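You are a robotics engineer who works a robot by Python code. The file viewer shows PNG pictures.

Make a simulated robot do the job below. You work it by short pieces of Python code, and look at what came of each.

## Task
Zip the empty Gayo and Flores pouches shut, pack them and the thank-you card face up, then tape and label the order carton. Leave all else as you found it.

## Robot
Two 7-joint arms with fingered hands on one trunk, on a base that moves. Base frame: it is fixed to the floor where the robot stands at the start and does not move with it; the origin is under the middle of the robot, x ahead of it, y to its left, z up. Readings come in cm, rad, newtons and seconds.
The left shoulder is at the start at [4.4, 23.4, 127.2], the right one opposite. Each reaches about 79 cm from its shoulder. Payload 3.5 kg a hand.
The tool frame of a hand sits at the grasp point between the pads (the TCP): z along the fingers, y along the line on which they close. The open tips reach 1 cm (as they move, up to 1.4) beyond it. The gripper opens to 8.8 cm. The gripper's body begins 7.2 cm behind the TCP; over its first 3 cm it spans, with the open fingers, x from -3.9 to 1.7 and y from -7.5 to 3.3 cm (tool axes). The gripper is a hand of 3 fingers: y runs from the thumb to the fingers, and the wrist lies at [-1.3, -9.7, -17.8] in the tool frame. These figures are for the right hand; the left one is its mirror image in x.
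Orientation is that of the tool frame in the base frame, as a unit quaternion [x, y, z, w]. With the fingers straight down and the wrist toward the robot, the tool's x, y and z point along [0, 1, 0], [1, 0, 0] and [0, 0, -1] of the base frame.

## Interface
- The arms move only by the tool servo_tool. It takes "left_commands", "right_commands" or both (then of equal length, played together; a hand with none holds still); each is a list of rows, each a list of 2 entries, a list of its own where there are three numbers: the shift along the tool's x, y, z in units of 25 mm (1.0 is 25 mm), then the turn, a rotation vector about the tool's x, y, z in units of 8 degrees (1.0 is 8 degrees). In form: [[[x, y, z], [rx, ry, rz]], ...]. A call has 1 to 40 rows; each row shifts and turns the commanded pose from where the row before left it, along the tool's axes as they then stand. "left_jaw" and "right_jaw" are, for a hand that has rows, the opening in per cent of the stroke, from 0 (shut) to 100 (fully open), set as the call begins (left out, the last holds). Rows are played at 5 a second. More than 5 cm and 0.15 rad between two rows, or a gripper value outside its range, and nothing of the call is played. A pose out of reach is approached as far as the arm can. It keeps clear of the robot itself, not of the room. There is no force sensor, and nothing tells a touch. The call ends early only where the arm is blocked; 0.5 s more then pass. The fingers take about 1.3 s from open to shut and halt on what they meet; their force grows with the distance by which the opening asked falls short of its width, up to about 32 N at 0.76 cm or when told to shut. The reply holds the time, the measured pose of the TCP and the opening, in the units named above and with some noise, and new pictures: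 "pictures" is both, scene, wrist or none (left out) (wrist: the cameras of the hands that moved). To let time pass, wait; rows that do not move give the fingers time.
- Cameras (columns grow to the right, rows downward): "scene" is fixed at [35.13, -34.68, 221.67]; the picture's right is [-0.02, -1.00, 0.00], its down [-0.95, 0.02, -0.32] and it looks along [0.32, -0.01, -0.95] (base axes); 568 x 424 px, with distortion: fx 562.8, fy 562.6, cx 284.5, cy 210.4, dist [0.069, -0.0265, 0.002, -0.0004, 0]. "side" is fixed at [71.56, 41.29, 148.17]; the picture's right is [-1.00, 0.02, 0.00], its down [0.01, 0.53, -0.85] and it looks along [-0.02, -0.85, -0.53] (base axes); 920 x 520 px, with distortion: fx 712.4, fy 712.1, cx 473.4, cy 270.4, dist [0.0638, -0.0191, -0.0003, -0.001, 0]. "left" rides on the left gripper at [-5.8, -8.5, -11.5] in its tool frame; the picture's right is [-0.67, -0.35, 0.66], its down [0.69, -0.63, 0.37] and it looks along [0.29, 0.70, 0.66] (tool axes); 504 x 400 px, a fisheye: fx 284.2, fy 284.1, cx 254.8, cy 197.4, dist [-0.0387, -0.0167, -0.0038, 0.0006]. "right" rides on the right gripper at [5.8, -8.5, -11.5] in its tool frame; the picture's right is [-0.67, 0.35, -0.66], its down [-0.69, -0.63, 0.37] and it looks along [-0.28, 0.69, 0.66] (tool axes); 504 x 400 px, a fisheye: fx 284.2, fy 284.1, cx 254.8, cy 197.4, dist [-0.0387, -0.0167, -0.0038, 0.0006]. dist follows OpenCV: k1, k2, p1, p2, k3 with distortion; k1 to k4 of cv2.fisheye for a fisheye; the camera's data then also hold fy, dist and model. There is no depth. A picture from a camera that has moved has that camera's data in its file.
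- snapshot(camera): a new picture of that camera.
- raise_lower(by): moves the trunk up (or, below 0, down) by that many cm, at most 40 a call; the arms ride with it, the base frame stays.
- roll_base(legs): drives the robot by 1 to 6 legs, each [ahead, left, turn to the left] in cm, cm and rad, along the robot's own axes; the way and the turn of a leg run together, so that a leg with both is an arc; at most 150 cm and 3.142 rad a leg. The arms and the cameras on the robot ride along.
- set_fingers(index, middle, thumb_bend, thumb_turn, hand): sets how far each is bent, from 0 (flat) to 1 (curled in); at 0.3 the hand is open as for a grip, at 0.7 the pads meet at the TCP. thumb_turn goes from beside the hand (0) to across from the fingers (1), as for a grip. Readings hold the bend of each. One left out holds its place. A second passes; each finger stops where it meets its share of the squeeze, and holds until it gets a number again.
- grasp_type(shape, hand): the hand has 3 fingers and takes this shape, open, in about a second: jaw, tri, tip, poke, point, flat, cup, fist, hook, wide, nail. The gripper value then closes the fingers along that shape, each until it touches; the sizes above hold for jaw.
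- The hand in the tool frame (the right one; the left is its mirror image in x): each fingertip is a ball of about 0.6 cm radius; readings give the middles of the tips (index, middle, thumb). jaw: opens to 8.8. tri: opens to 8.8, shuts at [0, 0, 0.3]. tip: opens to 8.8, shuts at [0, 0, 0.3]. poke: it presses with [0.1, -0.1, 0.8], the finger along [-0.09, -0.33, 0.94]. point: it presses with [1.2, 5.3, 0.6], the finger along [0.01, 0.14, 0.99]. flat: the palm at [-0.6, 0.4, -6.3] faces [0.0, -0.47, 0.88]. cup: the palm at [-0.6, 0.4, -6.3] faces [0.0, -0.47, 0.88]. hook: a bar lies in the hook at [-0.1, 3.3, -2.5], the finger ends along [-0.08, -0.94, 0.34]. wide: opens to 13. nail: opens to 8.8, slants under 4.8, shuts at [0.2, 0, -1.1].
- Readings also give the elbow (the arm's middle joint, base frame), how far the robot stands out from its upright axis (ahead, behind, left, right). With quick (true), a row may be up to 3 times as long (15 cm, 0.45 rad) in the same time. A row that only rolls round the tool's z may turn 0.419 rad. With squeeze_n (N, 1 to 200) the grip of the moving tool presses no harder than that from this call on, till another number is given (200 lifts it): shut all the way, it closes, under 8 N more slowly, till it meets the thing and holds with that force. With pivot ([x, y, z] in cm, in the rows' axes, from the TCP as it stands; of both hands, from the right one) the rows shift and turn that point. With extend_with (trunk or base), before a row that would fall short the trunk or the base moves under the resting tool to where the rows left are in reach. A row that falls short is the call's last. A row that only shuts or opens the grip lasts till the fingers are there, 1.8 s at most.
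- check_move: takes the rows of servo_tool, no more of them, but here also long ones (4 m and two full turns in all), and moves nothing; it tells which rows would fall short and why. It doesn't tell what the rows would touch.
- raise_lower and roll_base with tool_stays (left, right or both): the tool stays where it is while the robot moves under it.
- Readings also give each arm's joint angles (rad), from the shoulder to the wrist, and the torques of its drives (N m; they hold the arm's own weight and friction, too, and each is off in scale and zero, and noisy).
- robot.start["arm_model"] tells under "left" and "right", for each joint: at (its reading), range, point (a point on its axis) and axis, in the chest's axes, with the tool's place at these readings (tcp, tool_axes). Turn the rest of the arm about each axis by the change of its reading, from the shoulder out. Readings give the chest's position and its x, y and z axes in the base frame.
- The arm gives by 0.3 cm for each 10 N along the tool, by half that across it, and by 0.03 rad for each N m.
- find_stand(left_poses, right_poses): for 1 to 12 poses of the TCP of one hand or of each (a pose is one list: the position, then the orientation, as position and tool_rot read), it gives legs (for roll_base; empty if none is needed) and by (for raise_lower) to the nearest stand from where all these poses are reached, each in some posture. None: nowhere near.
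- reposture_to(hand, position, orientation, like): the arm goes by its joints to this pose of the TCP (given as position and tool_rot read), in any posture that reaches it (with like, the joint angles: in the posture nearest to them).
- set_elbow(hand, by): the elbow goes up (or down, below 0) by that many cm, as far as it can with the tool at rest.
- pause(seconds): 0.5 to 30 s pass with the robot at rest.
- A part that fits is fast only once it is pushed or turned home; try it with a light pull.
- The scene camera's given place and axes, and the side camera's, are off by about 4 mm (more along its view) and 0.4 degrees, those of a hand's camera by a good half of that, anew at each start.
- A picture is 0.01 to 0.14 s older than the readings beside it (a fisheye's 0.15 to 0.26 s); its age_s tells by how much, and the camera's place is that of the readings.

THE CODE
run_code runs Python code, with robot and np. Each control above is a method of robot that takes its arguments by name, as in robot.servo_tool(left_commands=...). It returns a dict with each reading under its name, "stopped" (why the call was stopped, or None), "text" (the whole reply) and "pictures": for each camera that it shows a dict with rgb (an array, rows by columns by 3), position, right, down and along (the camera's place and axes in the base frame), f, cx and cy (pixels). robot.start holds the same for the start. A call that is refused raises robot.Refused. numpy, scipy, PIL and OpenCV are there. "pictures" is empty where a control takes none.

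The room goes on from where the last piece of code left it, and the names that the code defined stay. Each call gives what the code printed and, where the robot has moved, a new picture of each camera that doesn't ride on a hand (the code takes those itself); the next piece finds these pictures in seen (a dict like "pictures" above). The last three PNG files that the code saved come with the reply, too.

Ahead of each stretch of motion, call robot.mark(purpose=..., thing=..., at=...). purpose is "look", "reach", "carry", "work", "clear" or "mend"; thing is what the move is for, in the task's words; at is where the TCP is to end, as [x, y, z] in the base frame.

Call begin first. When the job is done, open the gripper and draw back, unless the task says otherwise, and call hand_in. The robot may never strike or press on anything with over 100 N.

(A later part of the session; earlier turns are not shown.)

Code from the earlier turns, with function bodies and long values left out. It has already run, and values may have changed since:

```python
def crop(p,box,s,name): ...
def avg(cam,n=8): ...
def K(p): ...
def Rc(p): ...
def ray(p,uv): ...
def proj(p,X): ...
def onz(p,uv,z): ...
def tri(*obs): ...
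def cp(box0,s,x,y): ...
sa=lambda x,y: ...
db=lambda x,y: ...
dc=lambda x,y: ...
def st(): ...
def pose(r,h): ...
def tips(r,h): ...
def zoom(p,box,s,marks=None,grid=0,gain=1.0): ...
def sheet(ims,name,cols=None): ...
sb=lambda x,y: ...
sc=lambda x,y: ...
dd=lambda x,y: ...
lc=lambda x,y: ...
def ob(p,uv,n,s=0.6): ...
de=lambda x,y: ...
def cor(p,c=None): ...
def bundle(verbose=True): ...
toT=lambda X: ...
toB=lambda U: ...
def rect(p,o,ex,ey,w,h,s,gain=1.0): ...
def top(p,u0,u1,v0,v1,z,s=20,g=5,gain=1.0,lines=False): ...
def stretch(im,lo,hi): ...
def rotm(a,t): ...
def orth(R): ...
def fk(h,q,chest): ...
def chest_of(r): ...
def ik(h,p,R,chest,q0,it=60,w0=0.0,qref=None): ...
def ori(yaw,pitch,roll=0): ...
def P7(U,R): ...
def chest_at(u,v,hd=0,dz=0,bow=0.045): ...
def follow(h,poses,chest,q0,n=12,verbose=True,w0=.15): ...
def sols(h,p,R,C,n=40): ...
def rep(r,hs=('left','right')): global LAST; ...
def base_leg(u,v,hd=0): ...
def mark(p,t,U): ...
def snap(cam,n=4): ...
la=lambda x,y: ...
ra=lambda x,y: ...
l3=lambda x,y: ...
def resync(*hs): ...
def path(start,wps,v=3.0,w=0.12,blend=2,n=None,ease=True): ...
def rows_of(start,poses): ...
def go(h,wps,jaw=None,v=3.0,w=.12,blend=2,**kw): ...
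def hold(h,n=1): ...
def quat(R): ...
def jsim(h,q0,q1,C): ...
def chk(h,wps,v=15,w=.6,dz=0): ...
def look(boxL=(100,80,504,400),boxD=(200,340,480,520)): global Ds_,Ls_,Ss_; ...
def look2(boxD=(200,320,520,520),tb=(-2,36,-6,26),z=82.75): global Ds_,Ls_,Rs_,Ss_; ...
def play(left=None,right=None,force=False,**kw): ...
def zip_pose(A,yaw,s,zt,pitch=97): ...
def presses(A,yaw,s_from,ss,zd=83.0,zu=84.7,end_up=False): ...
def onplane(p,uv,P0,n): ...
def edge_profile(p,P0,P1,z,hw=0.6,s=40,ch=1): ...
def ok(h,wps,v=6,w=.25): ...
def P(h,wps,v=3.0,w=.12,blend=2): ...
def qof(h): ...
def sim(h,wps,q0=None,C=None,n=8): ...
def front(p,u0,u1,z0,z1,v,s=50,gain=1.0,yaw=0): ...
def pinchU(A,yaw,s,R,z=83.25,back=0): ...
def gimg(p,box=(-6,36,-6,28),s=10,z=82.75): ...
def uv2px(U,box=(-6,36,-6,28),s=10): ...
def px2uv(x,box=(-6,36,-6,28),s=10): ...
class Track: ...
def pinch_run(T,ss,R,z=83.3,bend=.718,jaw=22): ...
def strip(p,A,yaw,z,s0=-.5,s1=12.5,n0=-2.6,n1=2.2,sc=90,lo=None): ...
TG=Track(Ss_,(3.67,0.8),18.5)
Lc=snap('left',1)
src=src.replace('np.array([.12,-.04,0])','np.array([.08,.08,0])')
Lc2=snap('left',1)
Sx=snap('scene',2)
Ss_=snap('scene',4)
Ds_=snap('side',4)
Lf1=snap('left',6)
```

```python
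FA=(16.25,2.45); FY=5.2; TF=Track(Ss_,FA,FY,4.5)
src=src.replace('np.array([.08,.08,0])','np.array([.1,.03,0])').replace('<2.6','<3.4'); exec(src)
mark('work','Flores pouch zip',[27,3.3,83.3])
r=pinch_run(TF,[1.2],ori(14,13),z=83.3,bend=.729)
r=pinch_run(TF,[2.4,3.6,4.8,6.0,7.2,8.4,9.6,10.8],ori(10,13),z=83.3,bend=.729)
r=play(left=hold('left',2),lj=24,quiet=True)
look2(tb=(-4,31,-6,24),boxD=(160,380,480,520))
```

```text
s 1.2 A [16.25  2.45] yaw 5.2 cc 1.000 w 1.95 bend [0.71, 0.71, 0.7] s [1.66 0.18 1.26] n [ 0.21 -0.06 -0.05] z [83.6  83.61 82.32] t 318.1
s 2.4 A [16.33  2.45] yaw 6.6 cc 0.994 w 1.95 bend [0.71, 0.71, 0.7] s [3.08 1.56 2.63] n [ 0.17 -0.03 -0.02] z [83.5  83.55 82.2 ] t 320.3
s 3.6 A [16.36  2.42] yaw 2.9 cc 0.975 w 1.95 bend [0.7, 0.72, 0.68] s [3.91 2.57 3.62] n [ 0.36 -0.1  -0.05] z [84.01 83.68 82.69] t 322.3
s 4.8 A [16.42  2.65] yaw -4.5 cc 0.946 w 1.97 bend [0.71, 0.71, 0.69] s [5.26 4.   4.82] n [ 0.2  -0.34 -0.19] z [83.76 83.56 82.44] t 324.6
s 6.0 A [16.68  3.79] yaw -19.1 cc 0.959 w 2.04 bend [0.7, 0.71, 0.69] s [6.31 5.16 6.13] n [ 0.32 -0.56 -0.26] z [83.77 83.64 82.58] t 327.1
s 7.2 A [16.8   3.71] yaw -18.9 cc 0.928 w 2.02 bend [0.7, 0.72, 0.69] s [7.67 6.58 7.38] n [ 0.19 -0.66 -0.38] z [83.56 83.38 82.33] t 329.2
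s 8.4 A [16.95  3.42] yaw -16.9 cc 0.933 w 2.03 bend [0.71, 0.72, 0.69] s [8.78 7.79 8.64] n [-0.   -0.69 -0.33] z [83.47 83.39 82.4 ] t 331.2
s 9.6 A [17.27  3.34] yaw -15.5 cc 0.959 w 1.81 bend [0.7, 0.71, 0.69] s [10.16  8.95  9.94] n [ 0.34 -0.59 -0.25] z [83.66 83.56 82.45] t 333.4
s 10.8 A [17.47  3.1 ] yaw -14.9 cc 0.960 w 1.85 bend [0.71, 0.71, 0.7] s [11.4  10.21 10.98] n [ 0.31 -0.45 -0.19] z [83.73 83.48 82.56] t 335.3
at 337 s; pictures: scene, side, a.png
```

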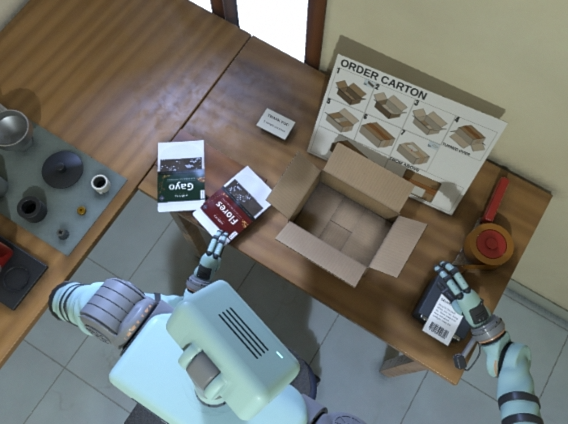

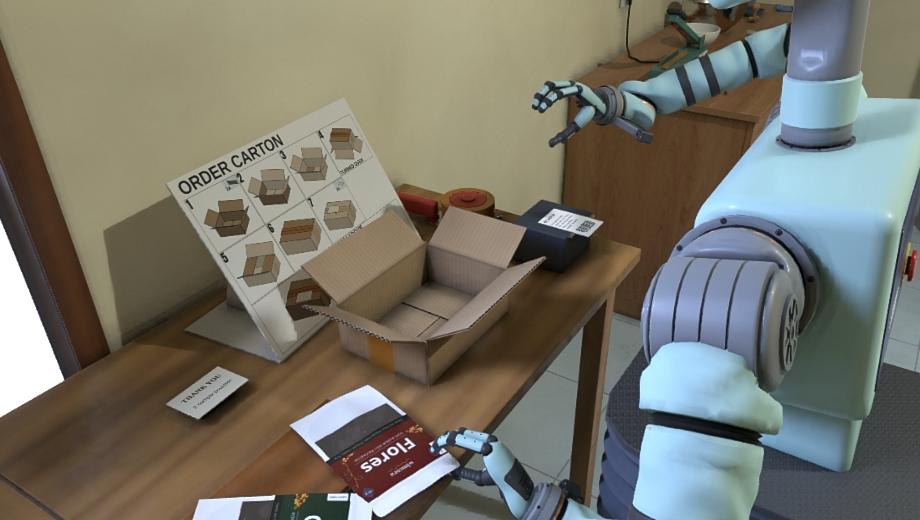

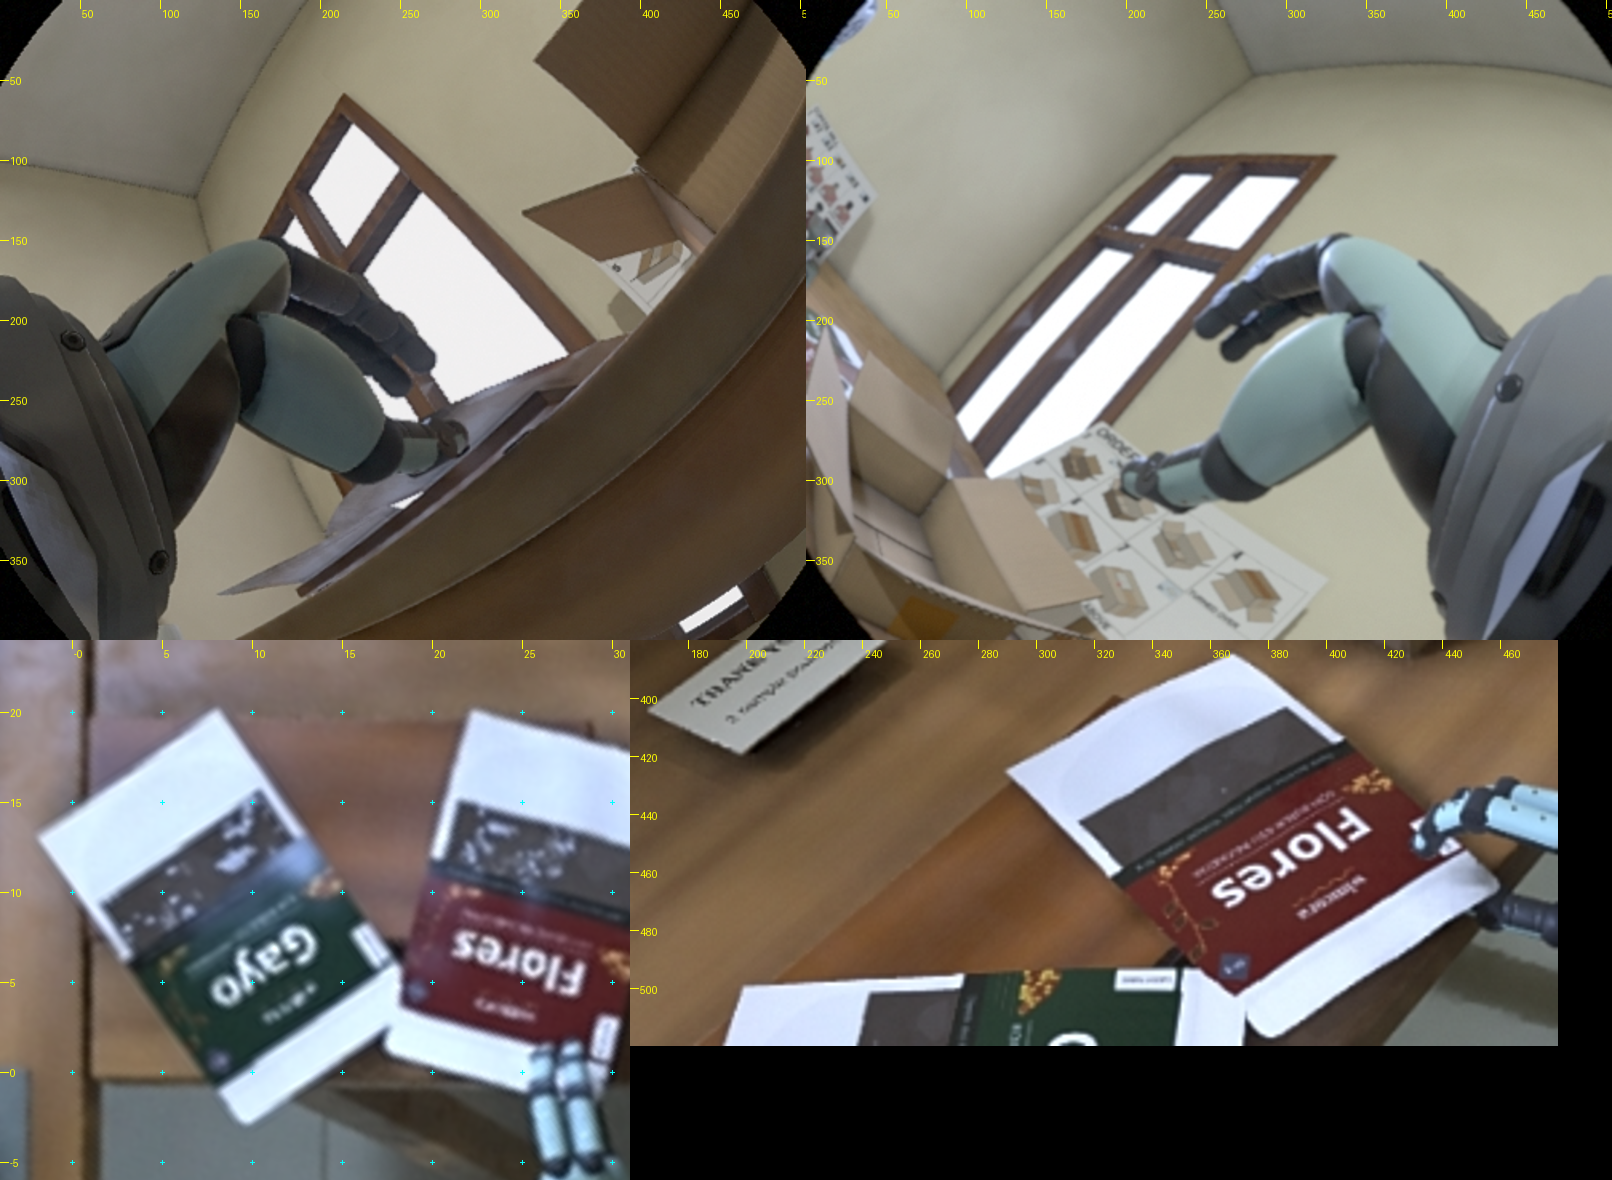

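```python
resync('right')
Ss_=snap('scene',4); sheet([top(Ss_,-5,37,-6,24,82.5,35)],'b.png')
for y0 in (25,35,45):
    print(y0,ok('right',[([50,6,104],ori(50,60)),([29,8,92],ori(y0,88)),([25.3,9.8,83.7],ori(y0,90)),([22.8,11.3,83.7],ori(y0+25,90))]))
w=[([28,-4,83.3],ori(12,15)),([17.5,-4.5,83.3],ori(30,20)),([12.5,3.7,83.2],ori(30,20)),([10,5,83.6],ori(30,20)),([8,8,93],ori(25,45)),([12,12,104],ori(5,70)),([30,16,111],ori(-45,85)),([58,19.2,110],ori(-90,88)),([59,19.2,97],ori(-90,88)),([48,19.2,85],ori(-90,85))]
print(ok('left',w)); _=sim('left',w)
```

```text
25 (False, [5, 10, 12, 14], 'right hand would fall short: row 5, 6, 7, 8, 9, 10, 11, 12, 13, 14 (row 5: joint 4, 5 at its end (1 is at the shoulder); short by 1.8 cm and 0.035 rad; another posture of the arm reaches the last pose; with extend_with the robot looks for a place from which the rows are in reach)')
35 (False, [5, 10, 12, 14], 'right hand would fall short: row 5, 6, 7, 8, 9, 10, 11, 12, 13, 14 (row 5: joint 4, 5 at its end (1 is at the shoulder); short by 1.8 cm and 0.035 rad; another posture of the arm reaches the last pose; with extend_with the robot looks for a place from which the rows are in reach)')
45 (False, [5, 10, 12, 14], 'right hand would fall short: row 5, 6, 7, 8, 9, 10, 11, 12, 13, 14 (row 5: joint 4, 5 at its end (1 is at the shoulder); short by 1.8 cm and 0.035 rad; another posture of the arm reaches the last pose; with extend_with the robot looks for a place from which the rows are in reach)')
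(True, [1, 3, 5, 6, 8, 11, 15, 20, 23, 26], 'every row is in reach')
[28. -4. 83.] [-0.28  0.67 -0.91  1.98 -1.52 -1.65  2.56] err 0.0/0.0 step 0.04 min6 1.64 elb [ 10. -38.  92.] wr [ 31. -24.  79.]
[18. -4. 83.] [-0.47  0.61 -0.6   2.04 -1.4  -1.59  2.52] err 0.0/0.0 step 0.04 min6 1.59 elb [ 11. -43.  93.] wr [ 26. -22.  80.]
[12.  4. 83.] [-0.32  0.57 -0.38  1.93 -1.38 -1.31  2.44] err 0.0/0.0 step 0.04 min6 1.31 elb [ 11. -39.  91.] wr [ 21. -14.  80.]
[10.  5. 84.] [-0.32  0.55 -0.27  1.91 -1.42 -1.18  2.44] err 0.0/0.0 step 0.02 min6 1.18 elb [ 11. -39.  91.] wr [ 19. -13.  81.]
[ 8  8 93] [-0.31  0.72  0.1   2.38 -0.16 -1.05  1.42] err 0.0/0.0 step 0.20 min6 0.88 elb [  6. -37.  94.] wr [ 15. -10.  99.]
[ 12  12 104] [-0.03  1.4   0.35  2.31  1.22 -1.31  1.23] err 0.0/0.0 step 0.19 min6 1.11 elb [ -3. -26. 110.] wr [ 12.  -3. 117.]
[ 30  16 111] [ 1.15  1.29 -0.5   1.95  2.04 -1.5   0.58] err 0.0/0.0 step 0.24 min6 1.11 elb [  2.  -9. 116.] wr [ 21.   9. 128.]
[ 58.  19. 110.] [ 1.59  0.39 -0.72  1.18  2.14 -1.73  0.03] err 0.0/0.0 step 0.18 min6 1.53 elb [ 27.   4. 116.] wr [ 48.  20. 127.]
[59. 19. 97.] [ 1.33  0.29 -0.72  1.22  1.87 -1.59 -0.12] err 0.0/0.0 step 0.04 min6 1.59 elb [ 28.   3. 107.] wr [ 49.  20. 114.]
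[48. 19. 85.] [ 0.97  0.45 -0.63  1.32  1.83 -1.51 -0.45] err 0.0/0.0 step 0.05 min6 1.51 elb [20. -2. 99.] wr [ 37.  20. 102.]
at 342 s; pictures: scene, side, b.png
```

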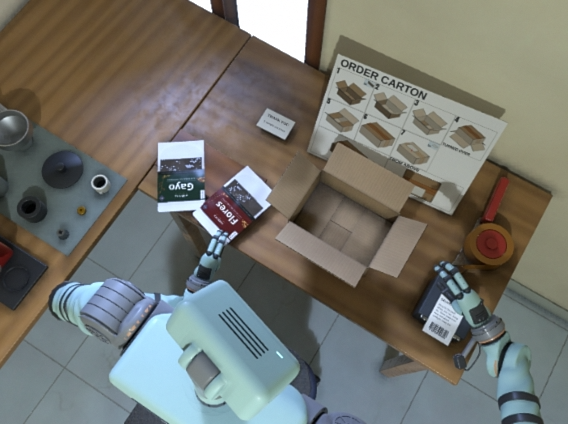

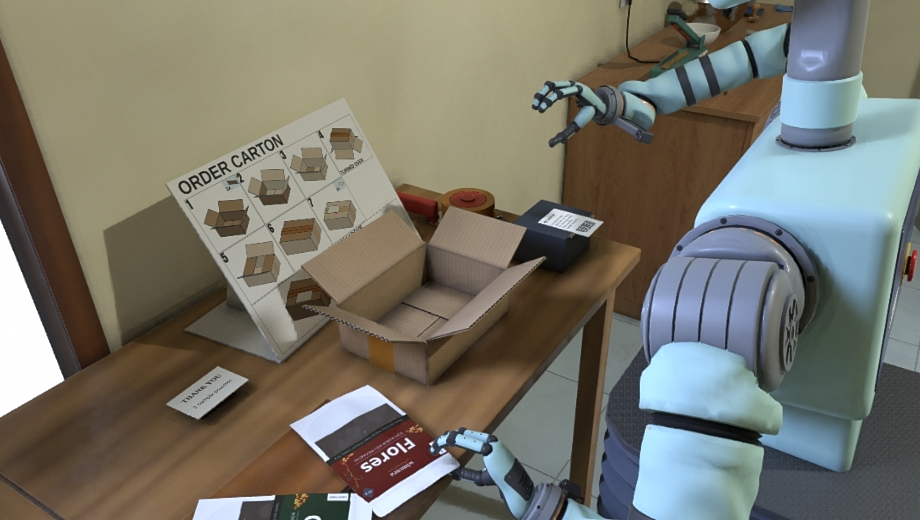

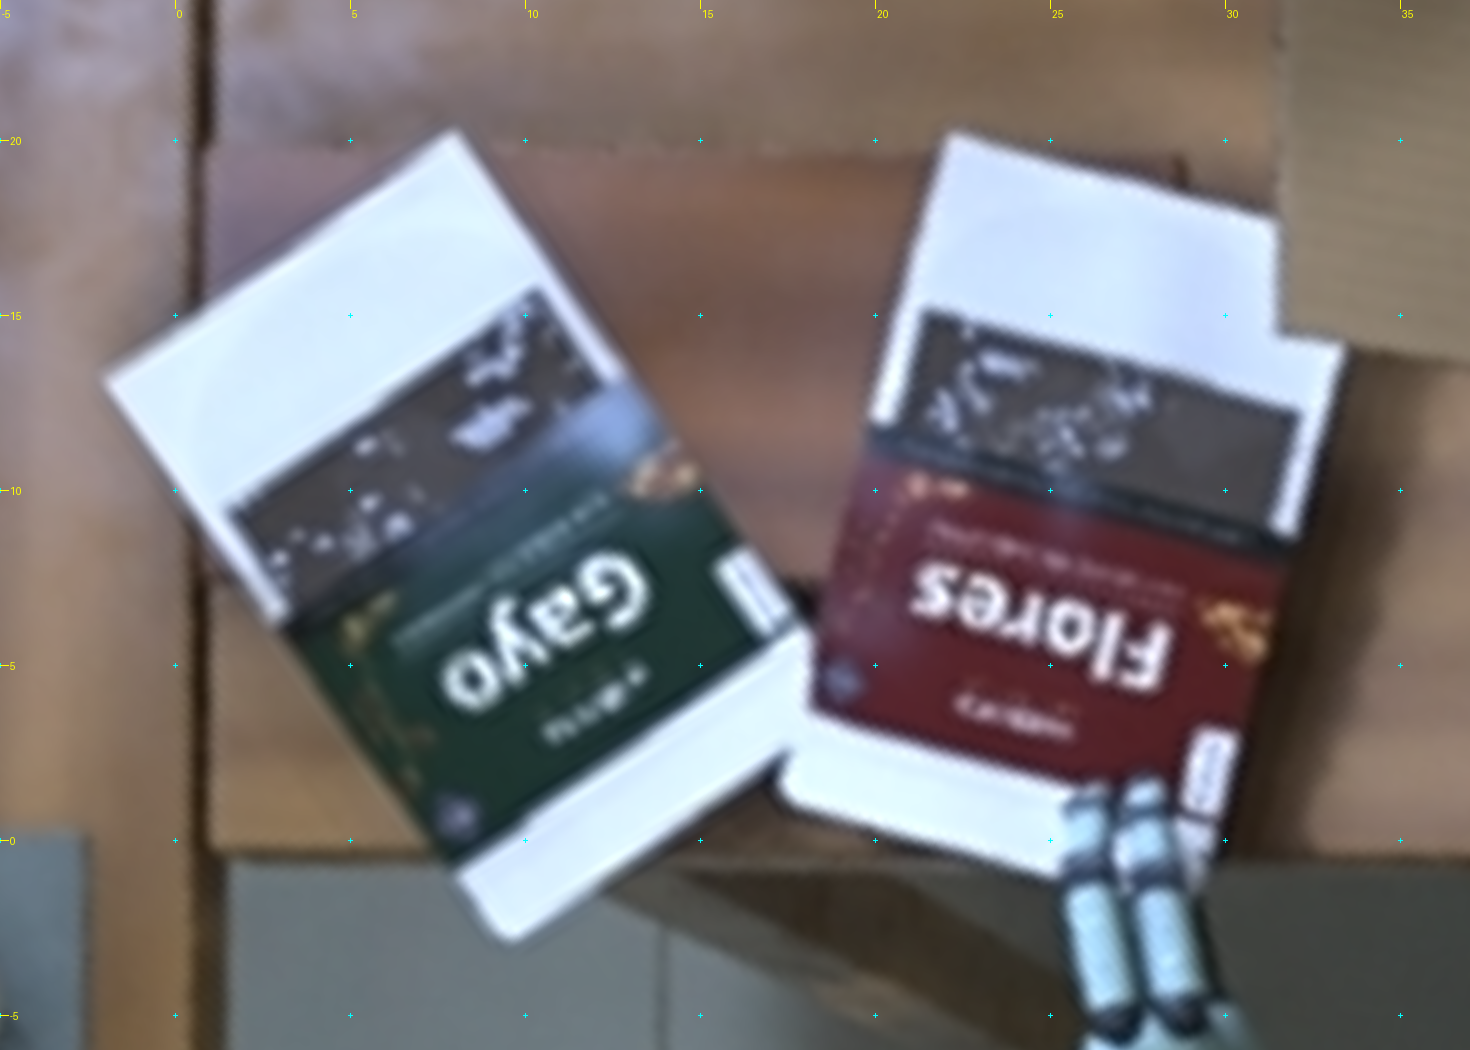

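```python
print(qof('right'))
for mid in ([([55,6,104],ori(70,50)),([32,8,96],ori(62,80))],[([60,8,106],ori(40,70)),([32,8,96],ori(45,85))],[([55,6,104],ori(90,45)),([32,8,96],ori(70,80))],[([66,8,104],ori(65,80)),([32,8,96],ori(55,85))],[([55,4,100],ori(75,25)),([32,8,96],ori(62,70))]):
  for y0,y1 in ((40,62),(55,65)):
    a=ok('right',mid+[([25.3,9.8,88],ori(y0,90)),([25.3,9.8,83.7],ori(y0,90)),([23.3,11,83.7],ori(y1,90))]); print(y0,a[0],a[1],a[2][:170])
```

```text
[ 0.84  1.72 -1.09  1.93 -2.12 -1.09 -2.06]
40 True [4, 9, 11, 12, 14] every row is in reach
55 True [4, 9, 11, 12, 13] every row is in reach
40 True [4, 9, 11, 12, 14] every row is in reach
55 True [4, 9, 11, 12, 13] every row is in reach
40 True [4, 9, 12, 13, 15] every row is in reach
55 True [4, 9, 11, 12, 13] every row is in reach
40 False [4, 10, 12, 13, 15] right hand would fall short: row 4, 5, 12 (row 4: joint 3, 5 at its end (1 is at the shoulder); short by 2.6 cm and 0.227 rad; another posture of the arm reaches the last
55 False [4, 10, 12, 13, 14] right hand would fall short: row 4, 5 (row 4: joint 3, 5 at its end (1 is at the shoulder); short by 2.6 cm and 0.227 rad; another posture of the arm reaches the last pos
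40 True [5, 9, 12, 13, 15] every row is in reach
55 True [5, 9, 11, 12, 13] every row is in reach
at 345 s; pictures: scene, side
```

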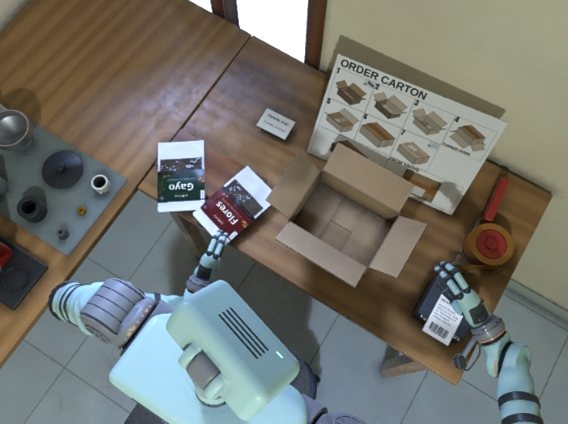

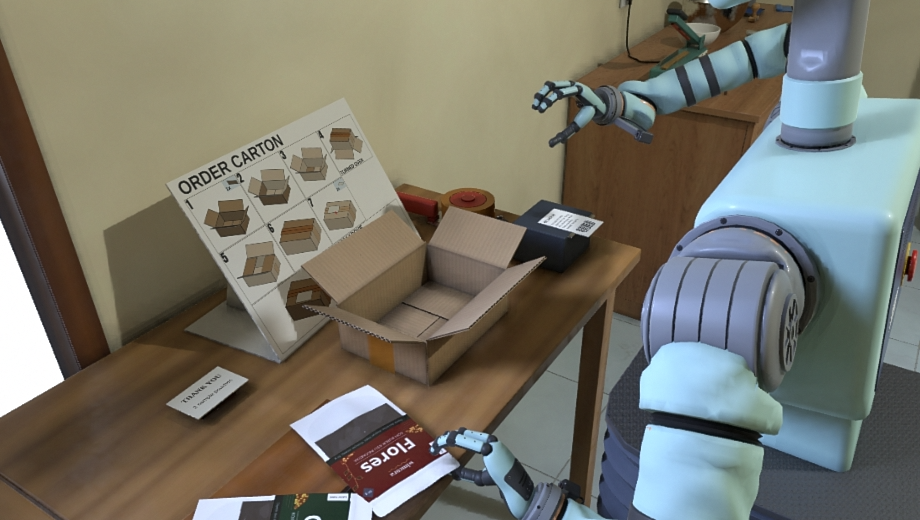

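```python
mark('mend','Flores pouch',[25.3,9.8,83.8])
pr=P('right',[([55,6,104],ori(70,50)),([31,7,96],ori(58,82)),([25.3,9.8,88],ori(42,90)),([25.3,9.8,84.6],ori(42,90),1.5),([25.3,9.8,83.7],ori(42,90),.5)],v=4,w=.14)
pl=P('left',[([28,-4.6,83.3],ori(12,14),1.5),([17.3,-3.8,83.2],ori(30,20))],v=2.5)
r=play(left=pl,right=pr,lj=34,rj=26,squeeze_n=200)
look2(tb=(-4,35,-6,24),boxD=(160,340,500,520))
```

```text
t 350.2 stopped: None
  left tcp [17.34 -3.73 83.14] z [-0.47  0.81 -0.35] y [-0.18  0.3   0.94] w 2.81 bend [0.57, 0.56, 0.57, 1.0] 
     q [-0.32  0.76 -0.78  2.05 -1.15 -1.85  2.58] elb [  7. -39.  94.]
  right tcp [25.13  9.75 83.88] z [-0.01 -0.   -1.  ] y [-0.67  0.74  0.  ] w 2.3 bend [0.6, 0.6, 0.59, 1.0] 
     q [ 1.66 -0.09 -1.59  1.14 -2.49  1.02 -2.28] elb [ 60.   0. 111.]
   off left [ 0.04  0.07 -0.06] [-0.11 -0.35 -0.08]
   off right [-0.17 -0.05  0.18] [-0.18  0.37  0.34]
at 351 s; pictures: scene, side, a.png
```

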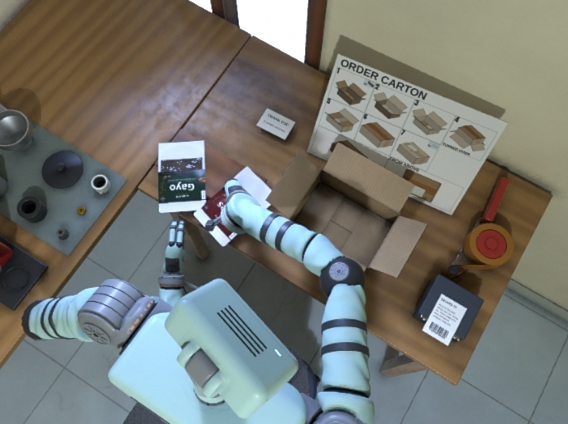

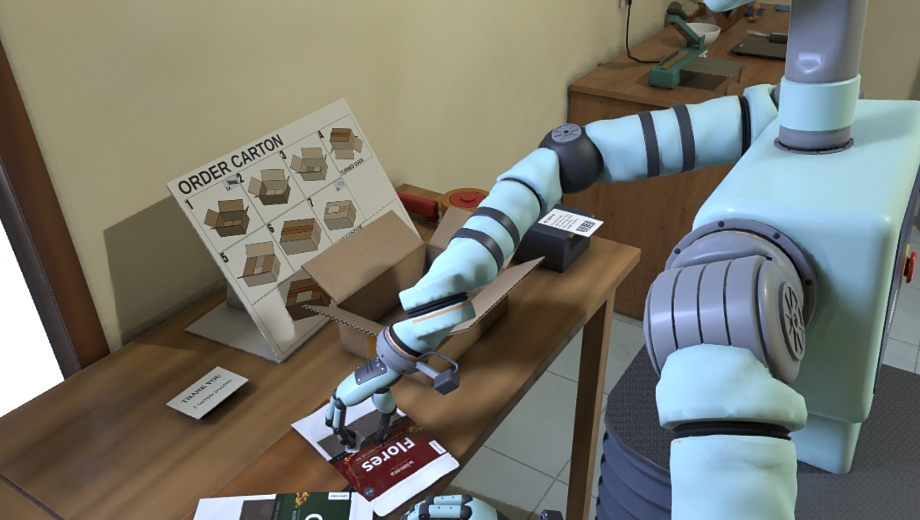

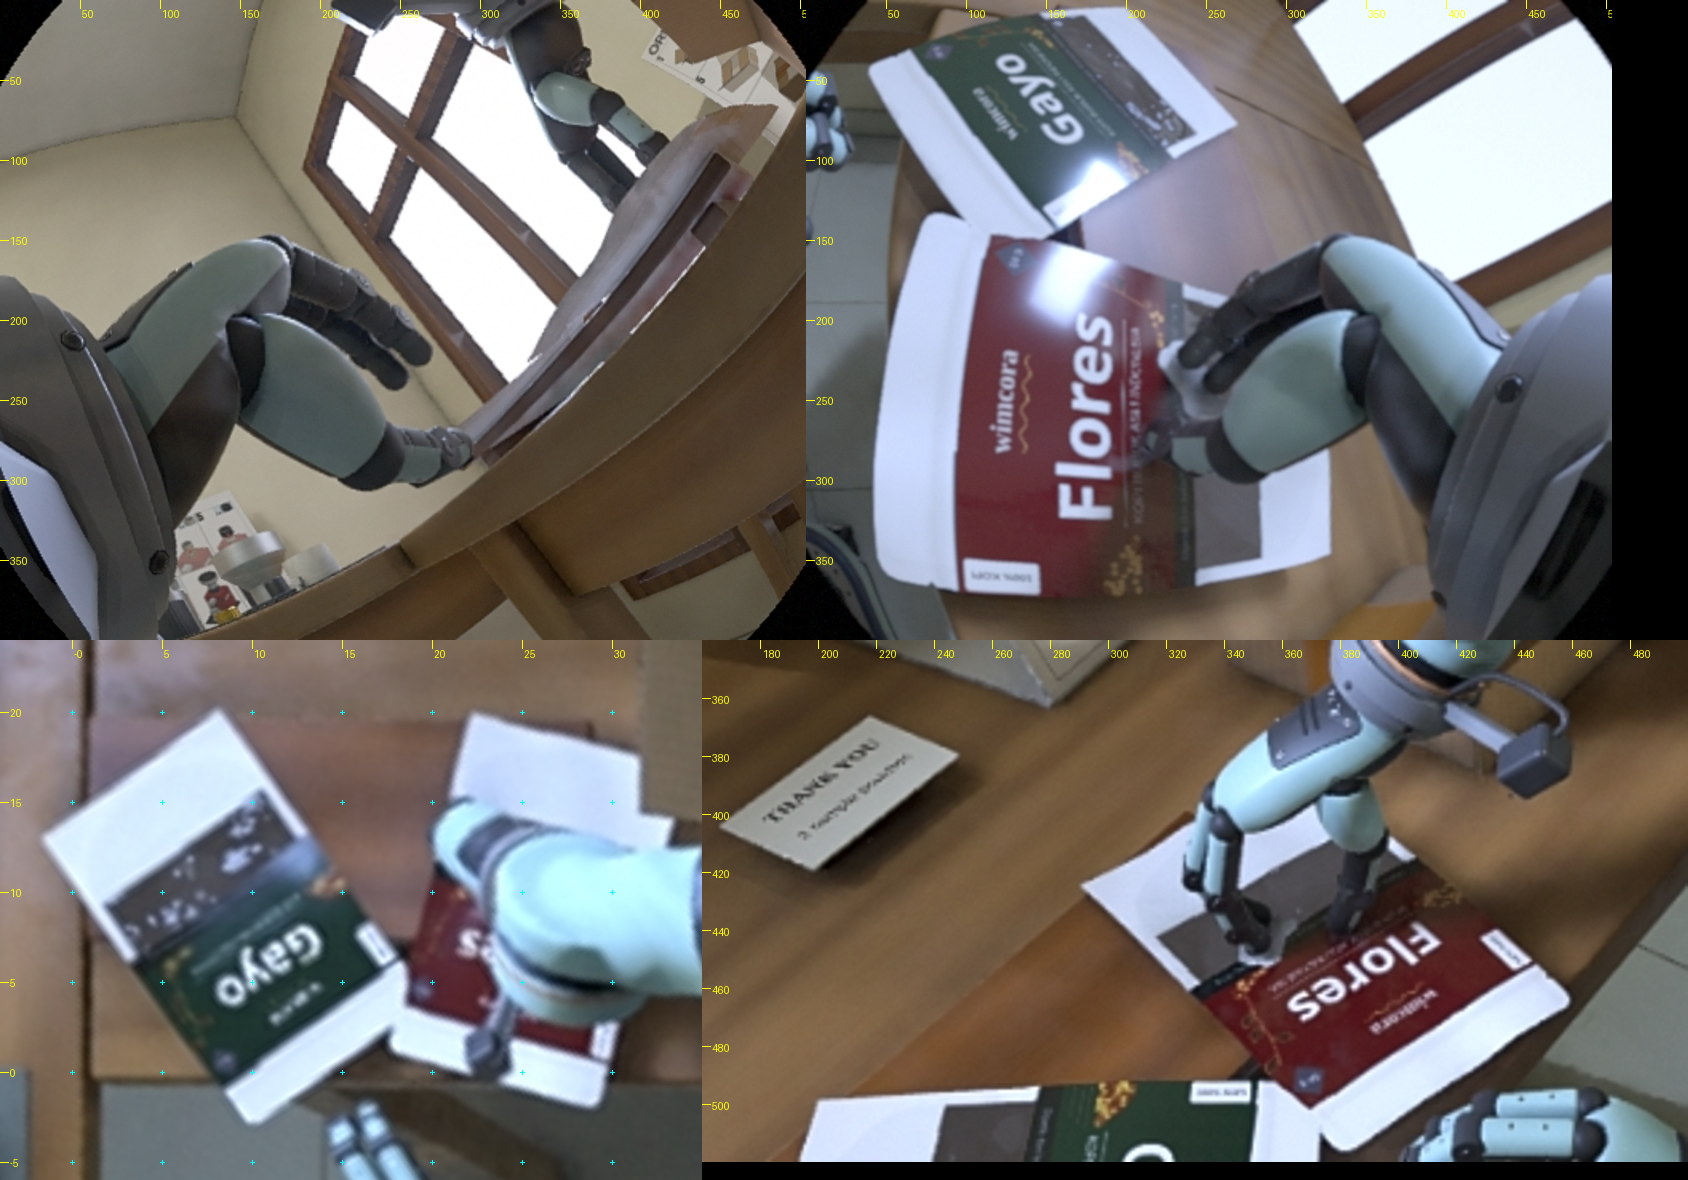

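```python
Rs_=snap('right',6); Ls_=snap('left',4); Ss_=snap('scene',3)
sheet([zoom(Rs_,(20,0,200,400),4,None,20),zoom(Ls_,(260,160,400,320),7,None,20,1.5)],'b.png')
cR,cS,cL=cor(Rs_),cor(Ss_),cor(Ls_)
for nm,uvR,US in (('TL',(38.5,42),(9.6,-2.9)),('stickL',(65,32),(8.1,-0.9))):
    X,e=tri((cR,uvR),(cS,proj(cS,toB([US[0],US[1],82.5])))); print(nm,toT(X),e)
print([proj(cL,toB([14.65,.35,z])) for z in (81.5,82,82.5)])
```

```text
TL [ 9.15 -2.77 81.2 ] [1.1, 0.3]
stickL [ 7.6  -0.73 81.17] [0.7, 0.2]
[array([304.26, 264.7 ]), array([300.04, 259.21]), array([295.84, 253.74])]
at 355 s; pictures: b.png
```

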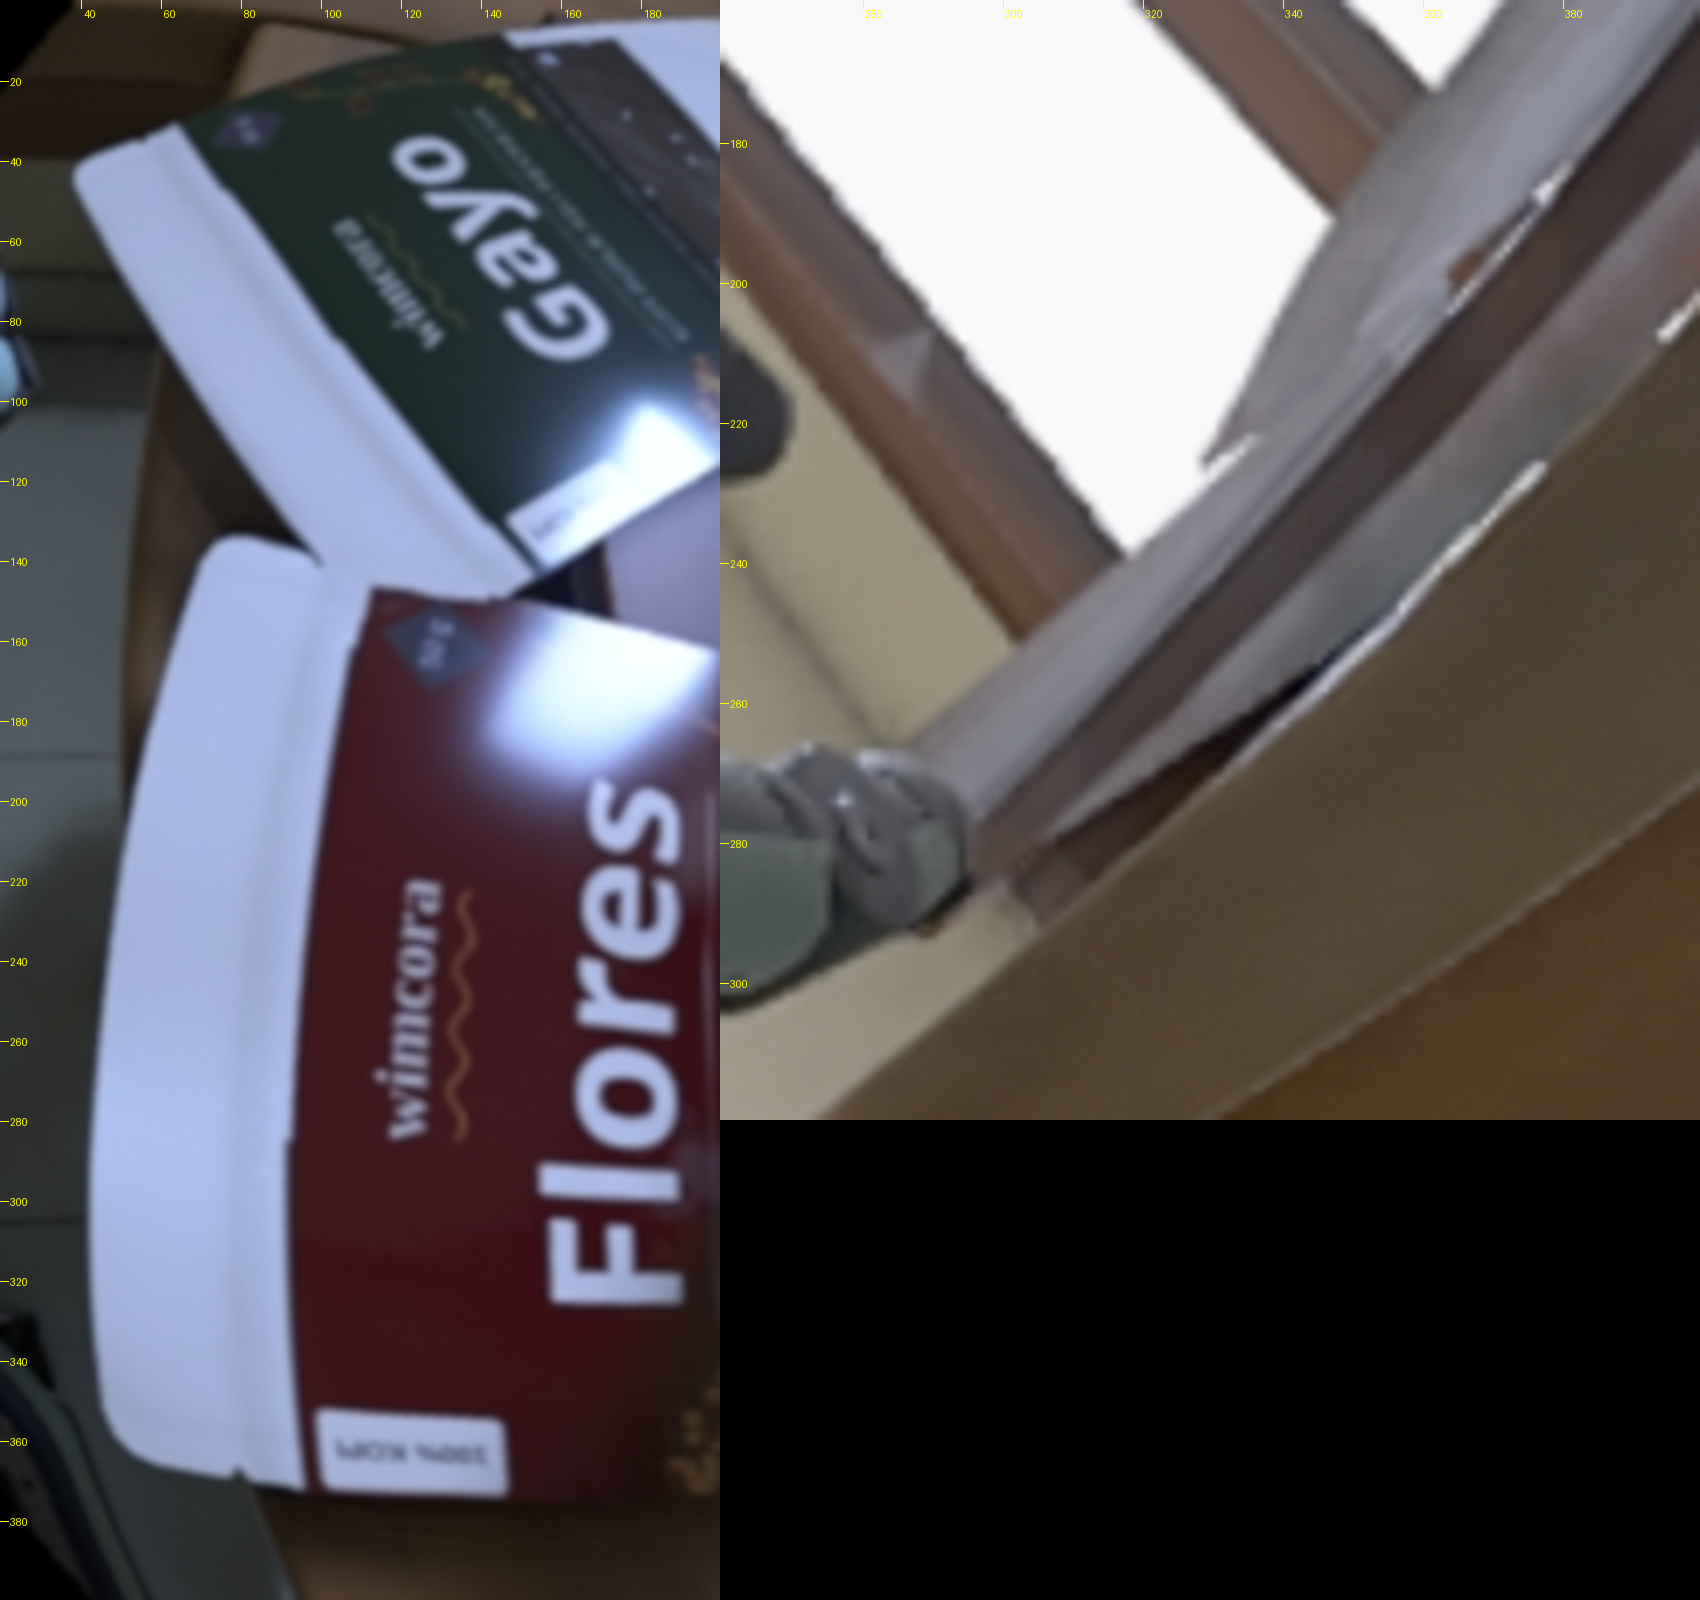

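```python
Rg=ori(31,18)
mark('reach','Gayo pouch',[12.5,3.5,83.2])
r=go('left',[([12.6,3.45,83.25],Rg)],v=1.8,quiet=True)
r=play(left=hold('left',1),lj=14,squeeze_n=15,quiet=True)
r=robot.set_fingers(hand='left',index=.72,middle=.72,thumb_bend=.72); LAST=r; print(r['left_bend'])
mark('mend','Gayo pouch',[9.8,3.6,83.6])
r=go('left',[([9.8,3.6,83.6],ori(29,18))],v=1.0,blend=1)
look2(tb=(-6,35,-6,24),boxD=(160,340,500,520))
```

```text
[0.71, 0.71, 0.69, 1.0]
t 360.6 stopped: None
  left tcp [10.    3.52 83.32] z [-0.46  0.83 -0.31] y [-0.15  0.27  0.95] w 0.0 bend [0.71, 0.71, 0.69, 1.0] 
     q [-0.21  0.89 -0.62  1.92 -1.04 -1.69  2.67] elb [  4. -34.  95.]
   off left [ 0.2  -0.08 -0.28] [ 0.03 -0.33 -0.17]
at 361 s; pictures: scene, side, a.png
```

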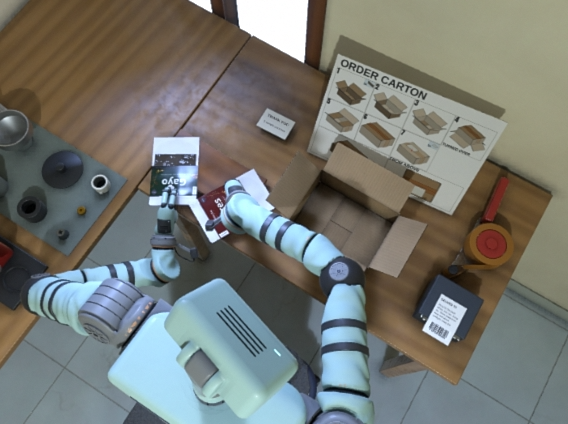

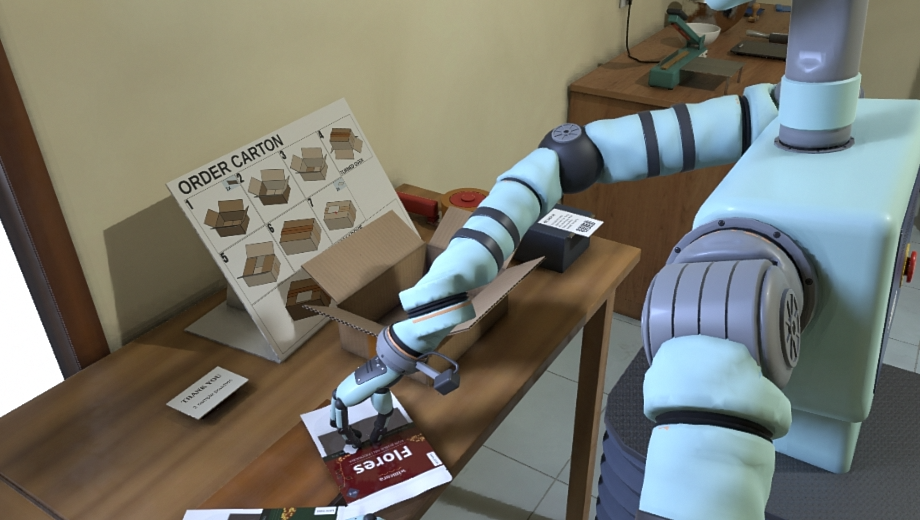

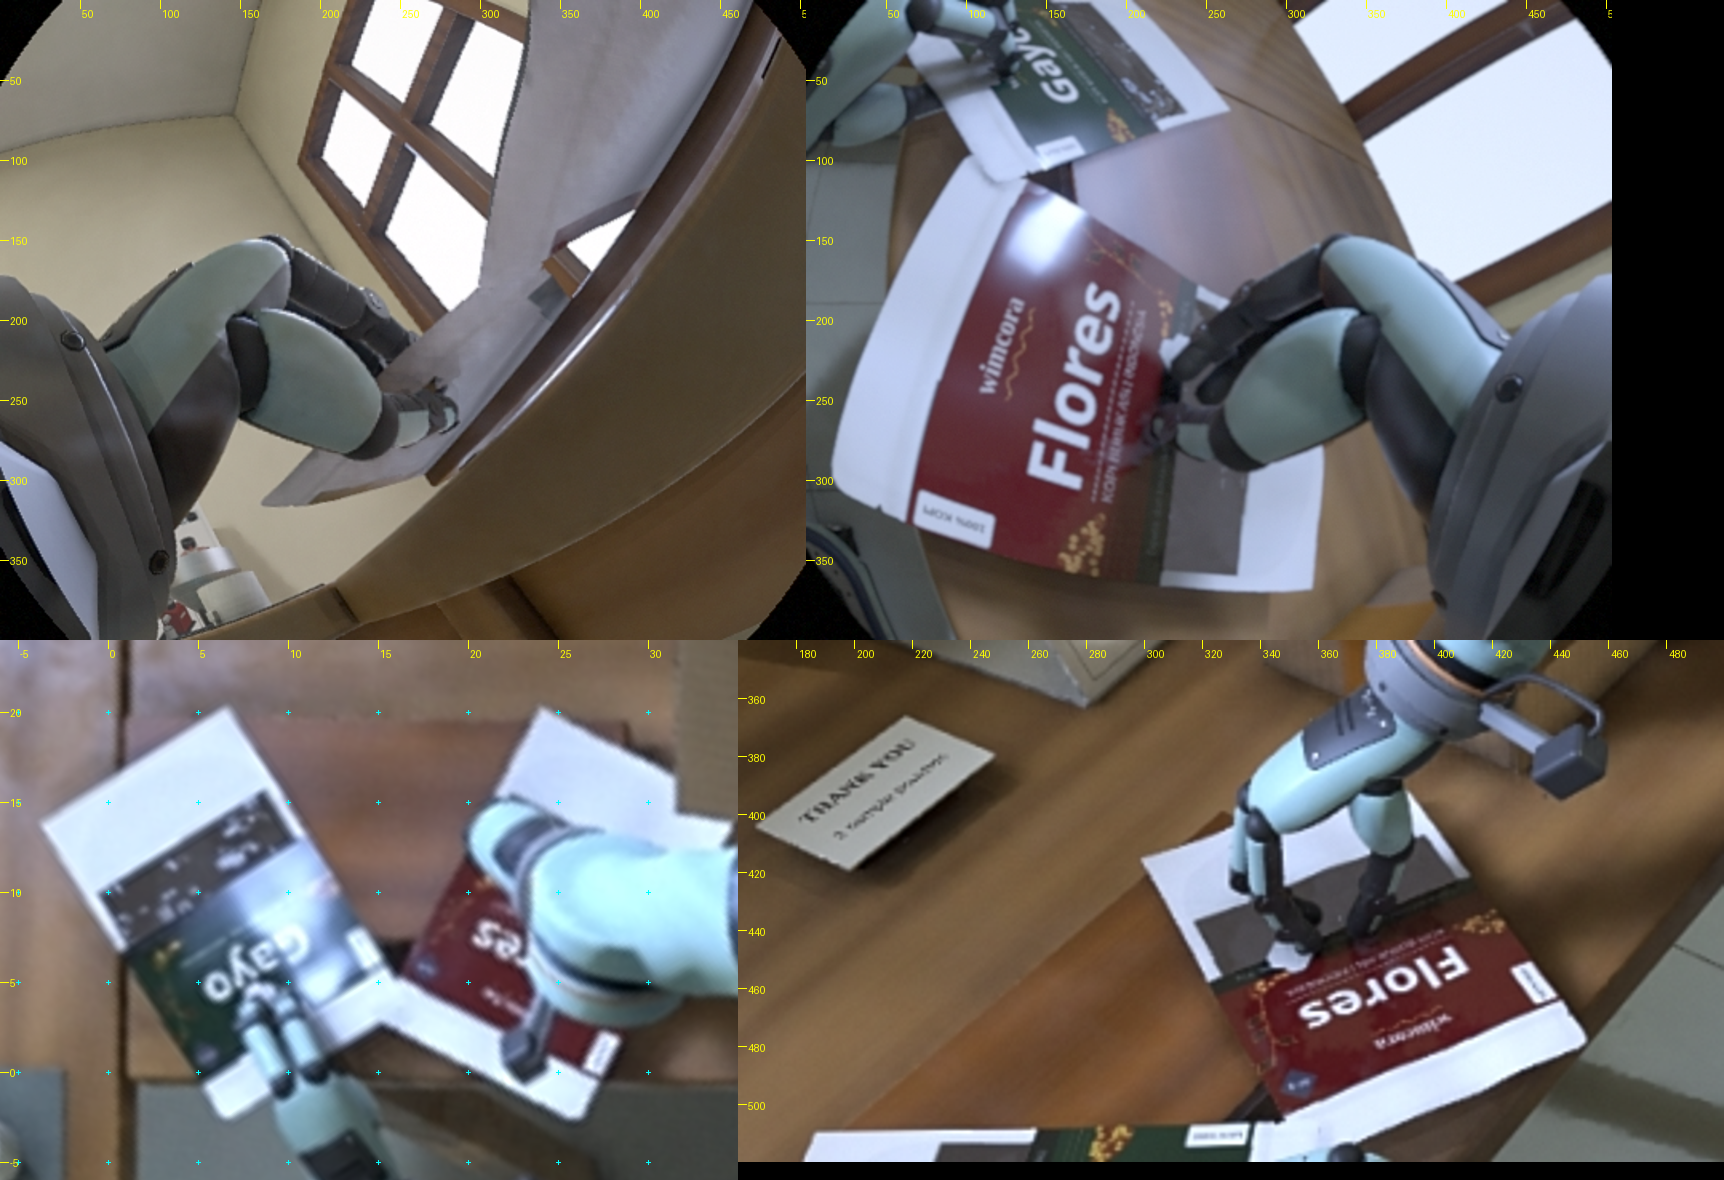

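```python
r=go('right',[([25.3,9.8,83.42],ori(42,90))],v=.3,blend=0,quiet=True)
r=go('left',[([7.7,2.9,83.6],ori(29,18))],v=.7,blend=1)
print(r['right_bend'],r['left_bend'],toT(pose(r,'right')[0]))
look2(tb=(-8,35,-6,24),boxD=(160,340,500,520))
```

```text
t 365.2 stopped: None
  left tcp [ 7.92  2.93 83.26] z [-0.46  0.83 -0.31] y [-0.15  0.27  0.95] w 0.0 bend [0.71, 0.71, 0.69, 1.0] 
     q [-0.24  0.92 -0.59  1.9  -1.05 -1.68  2.72] elb [  4. -35.  96.]
   off left [ 0.22  0.03 -0.34] [ 0.03 -0.33 -0.17]
[0.67, 0.68, 0.67, 1.0] [0.71, 0.71, 0.69, 1.0] [25.06  9.69 83.82]
at 366 s; pictures: scene, side, a.png
```

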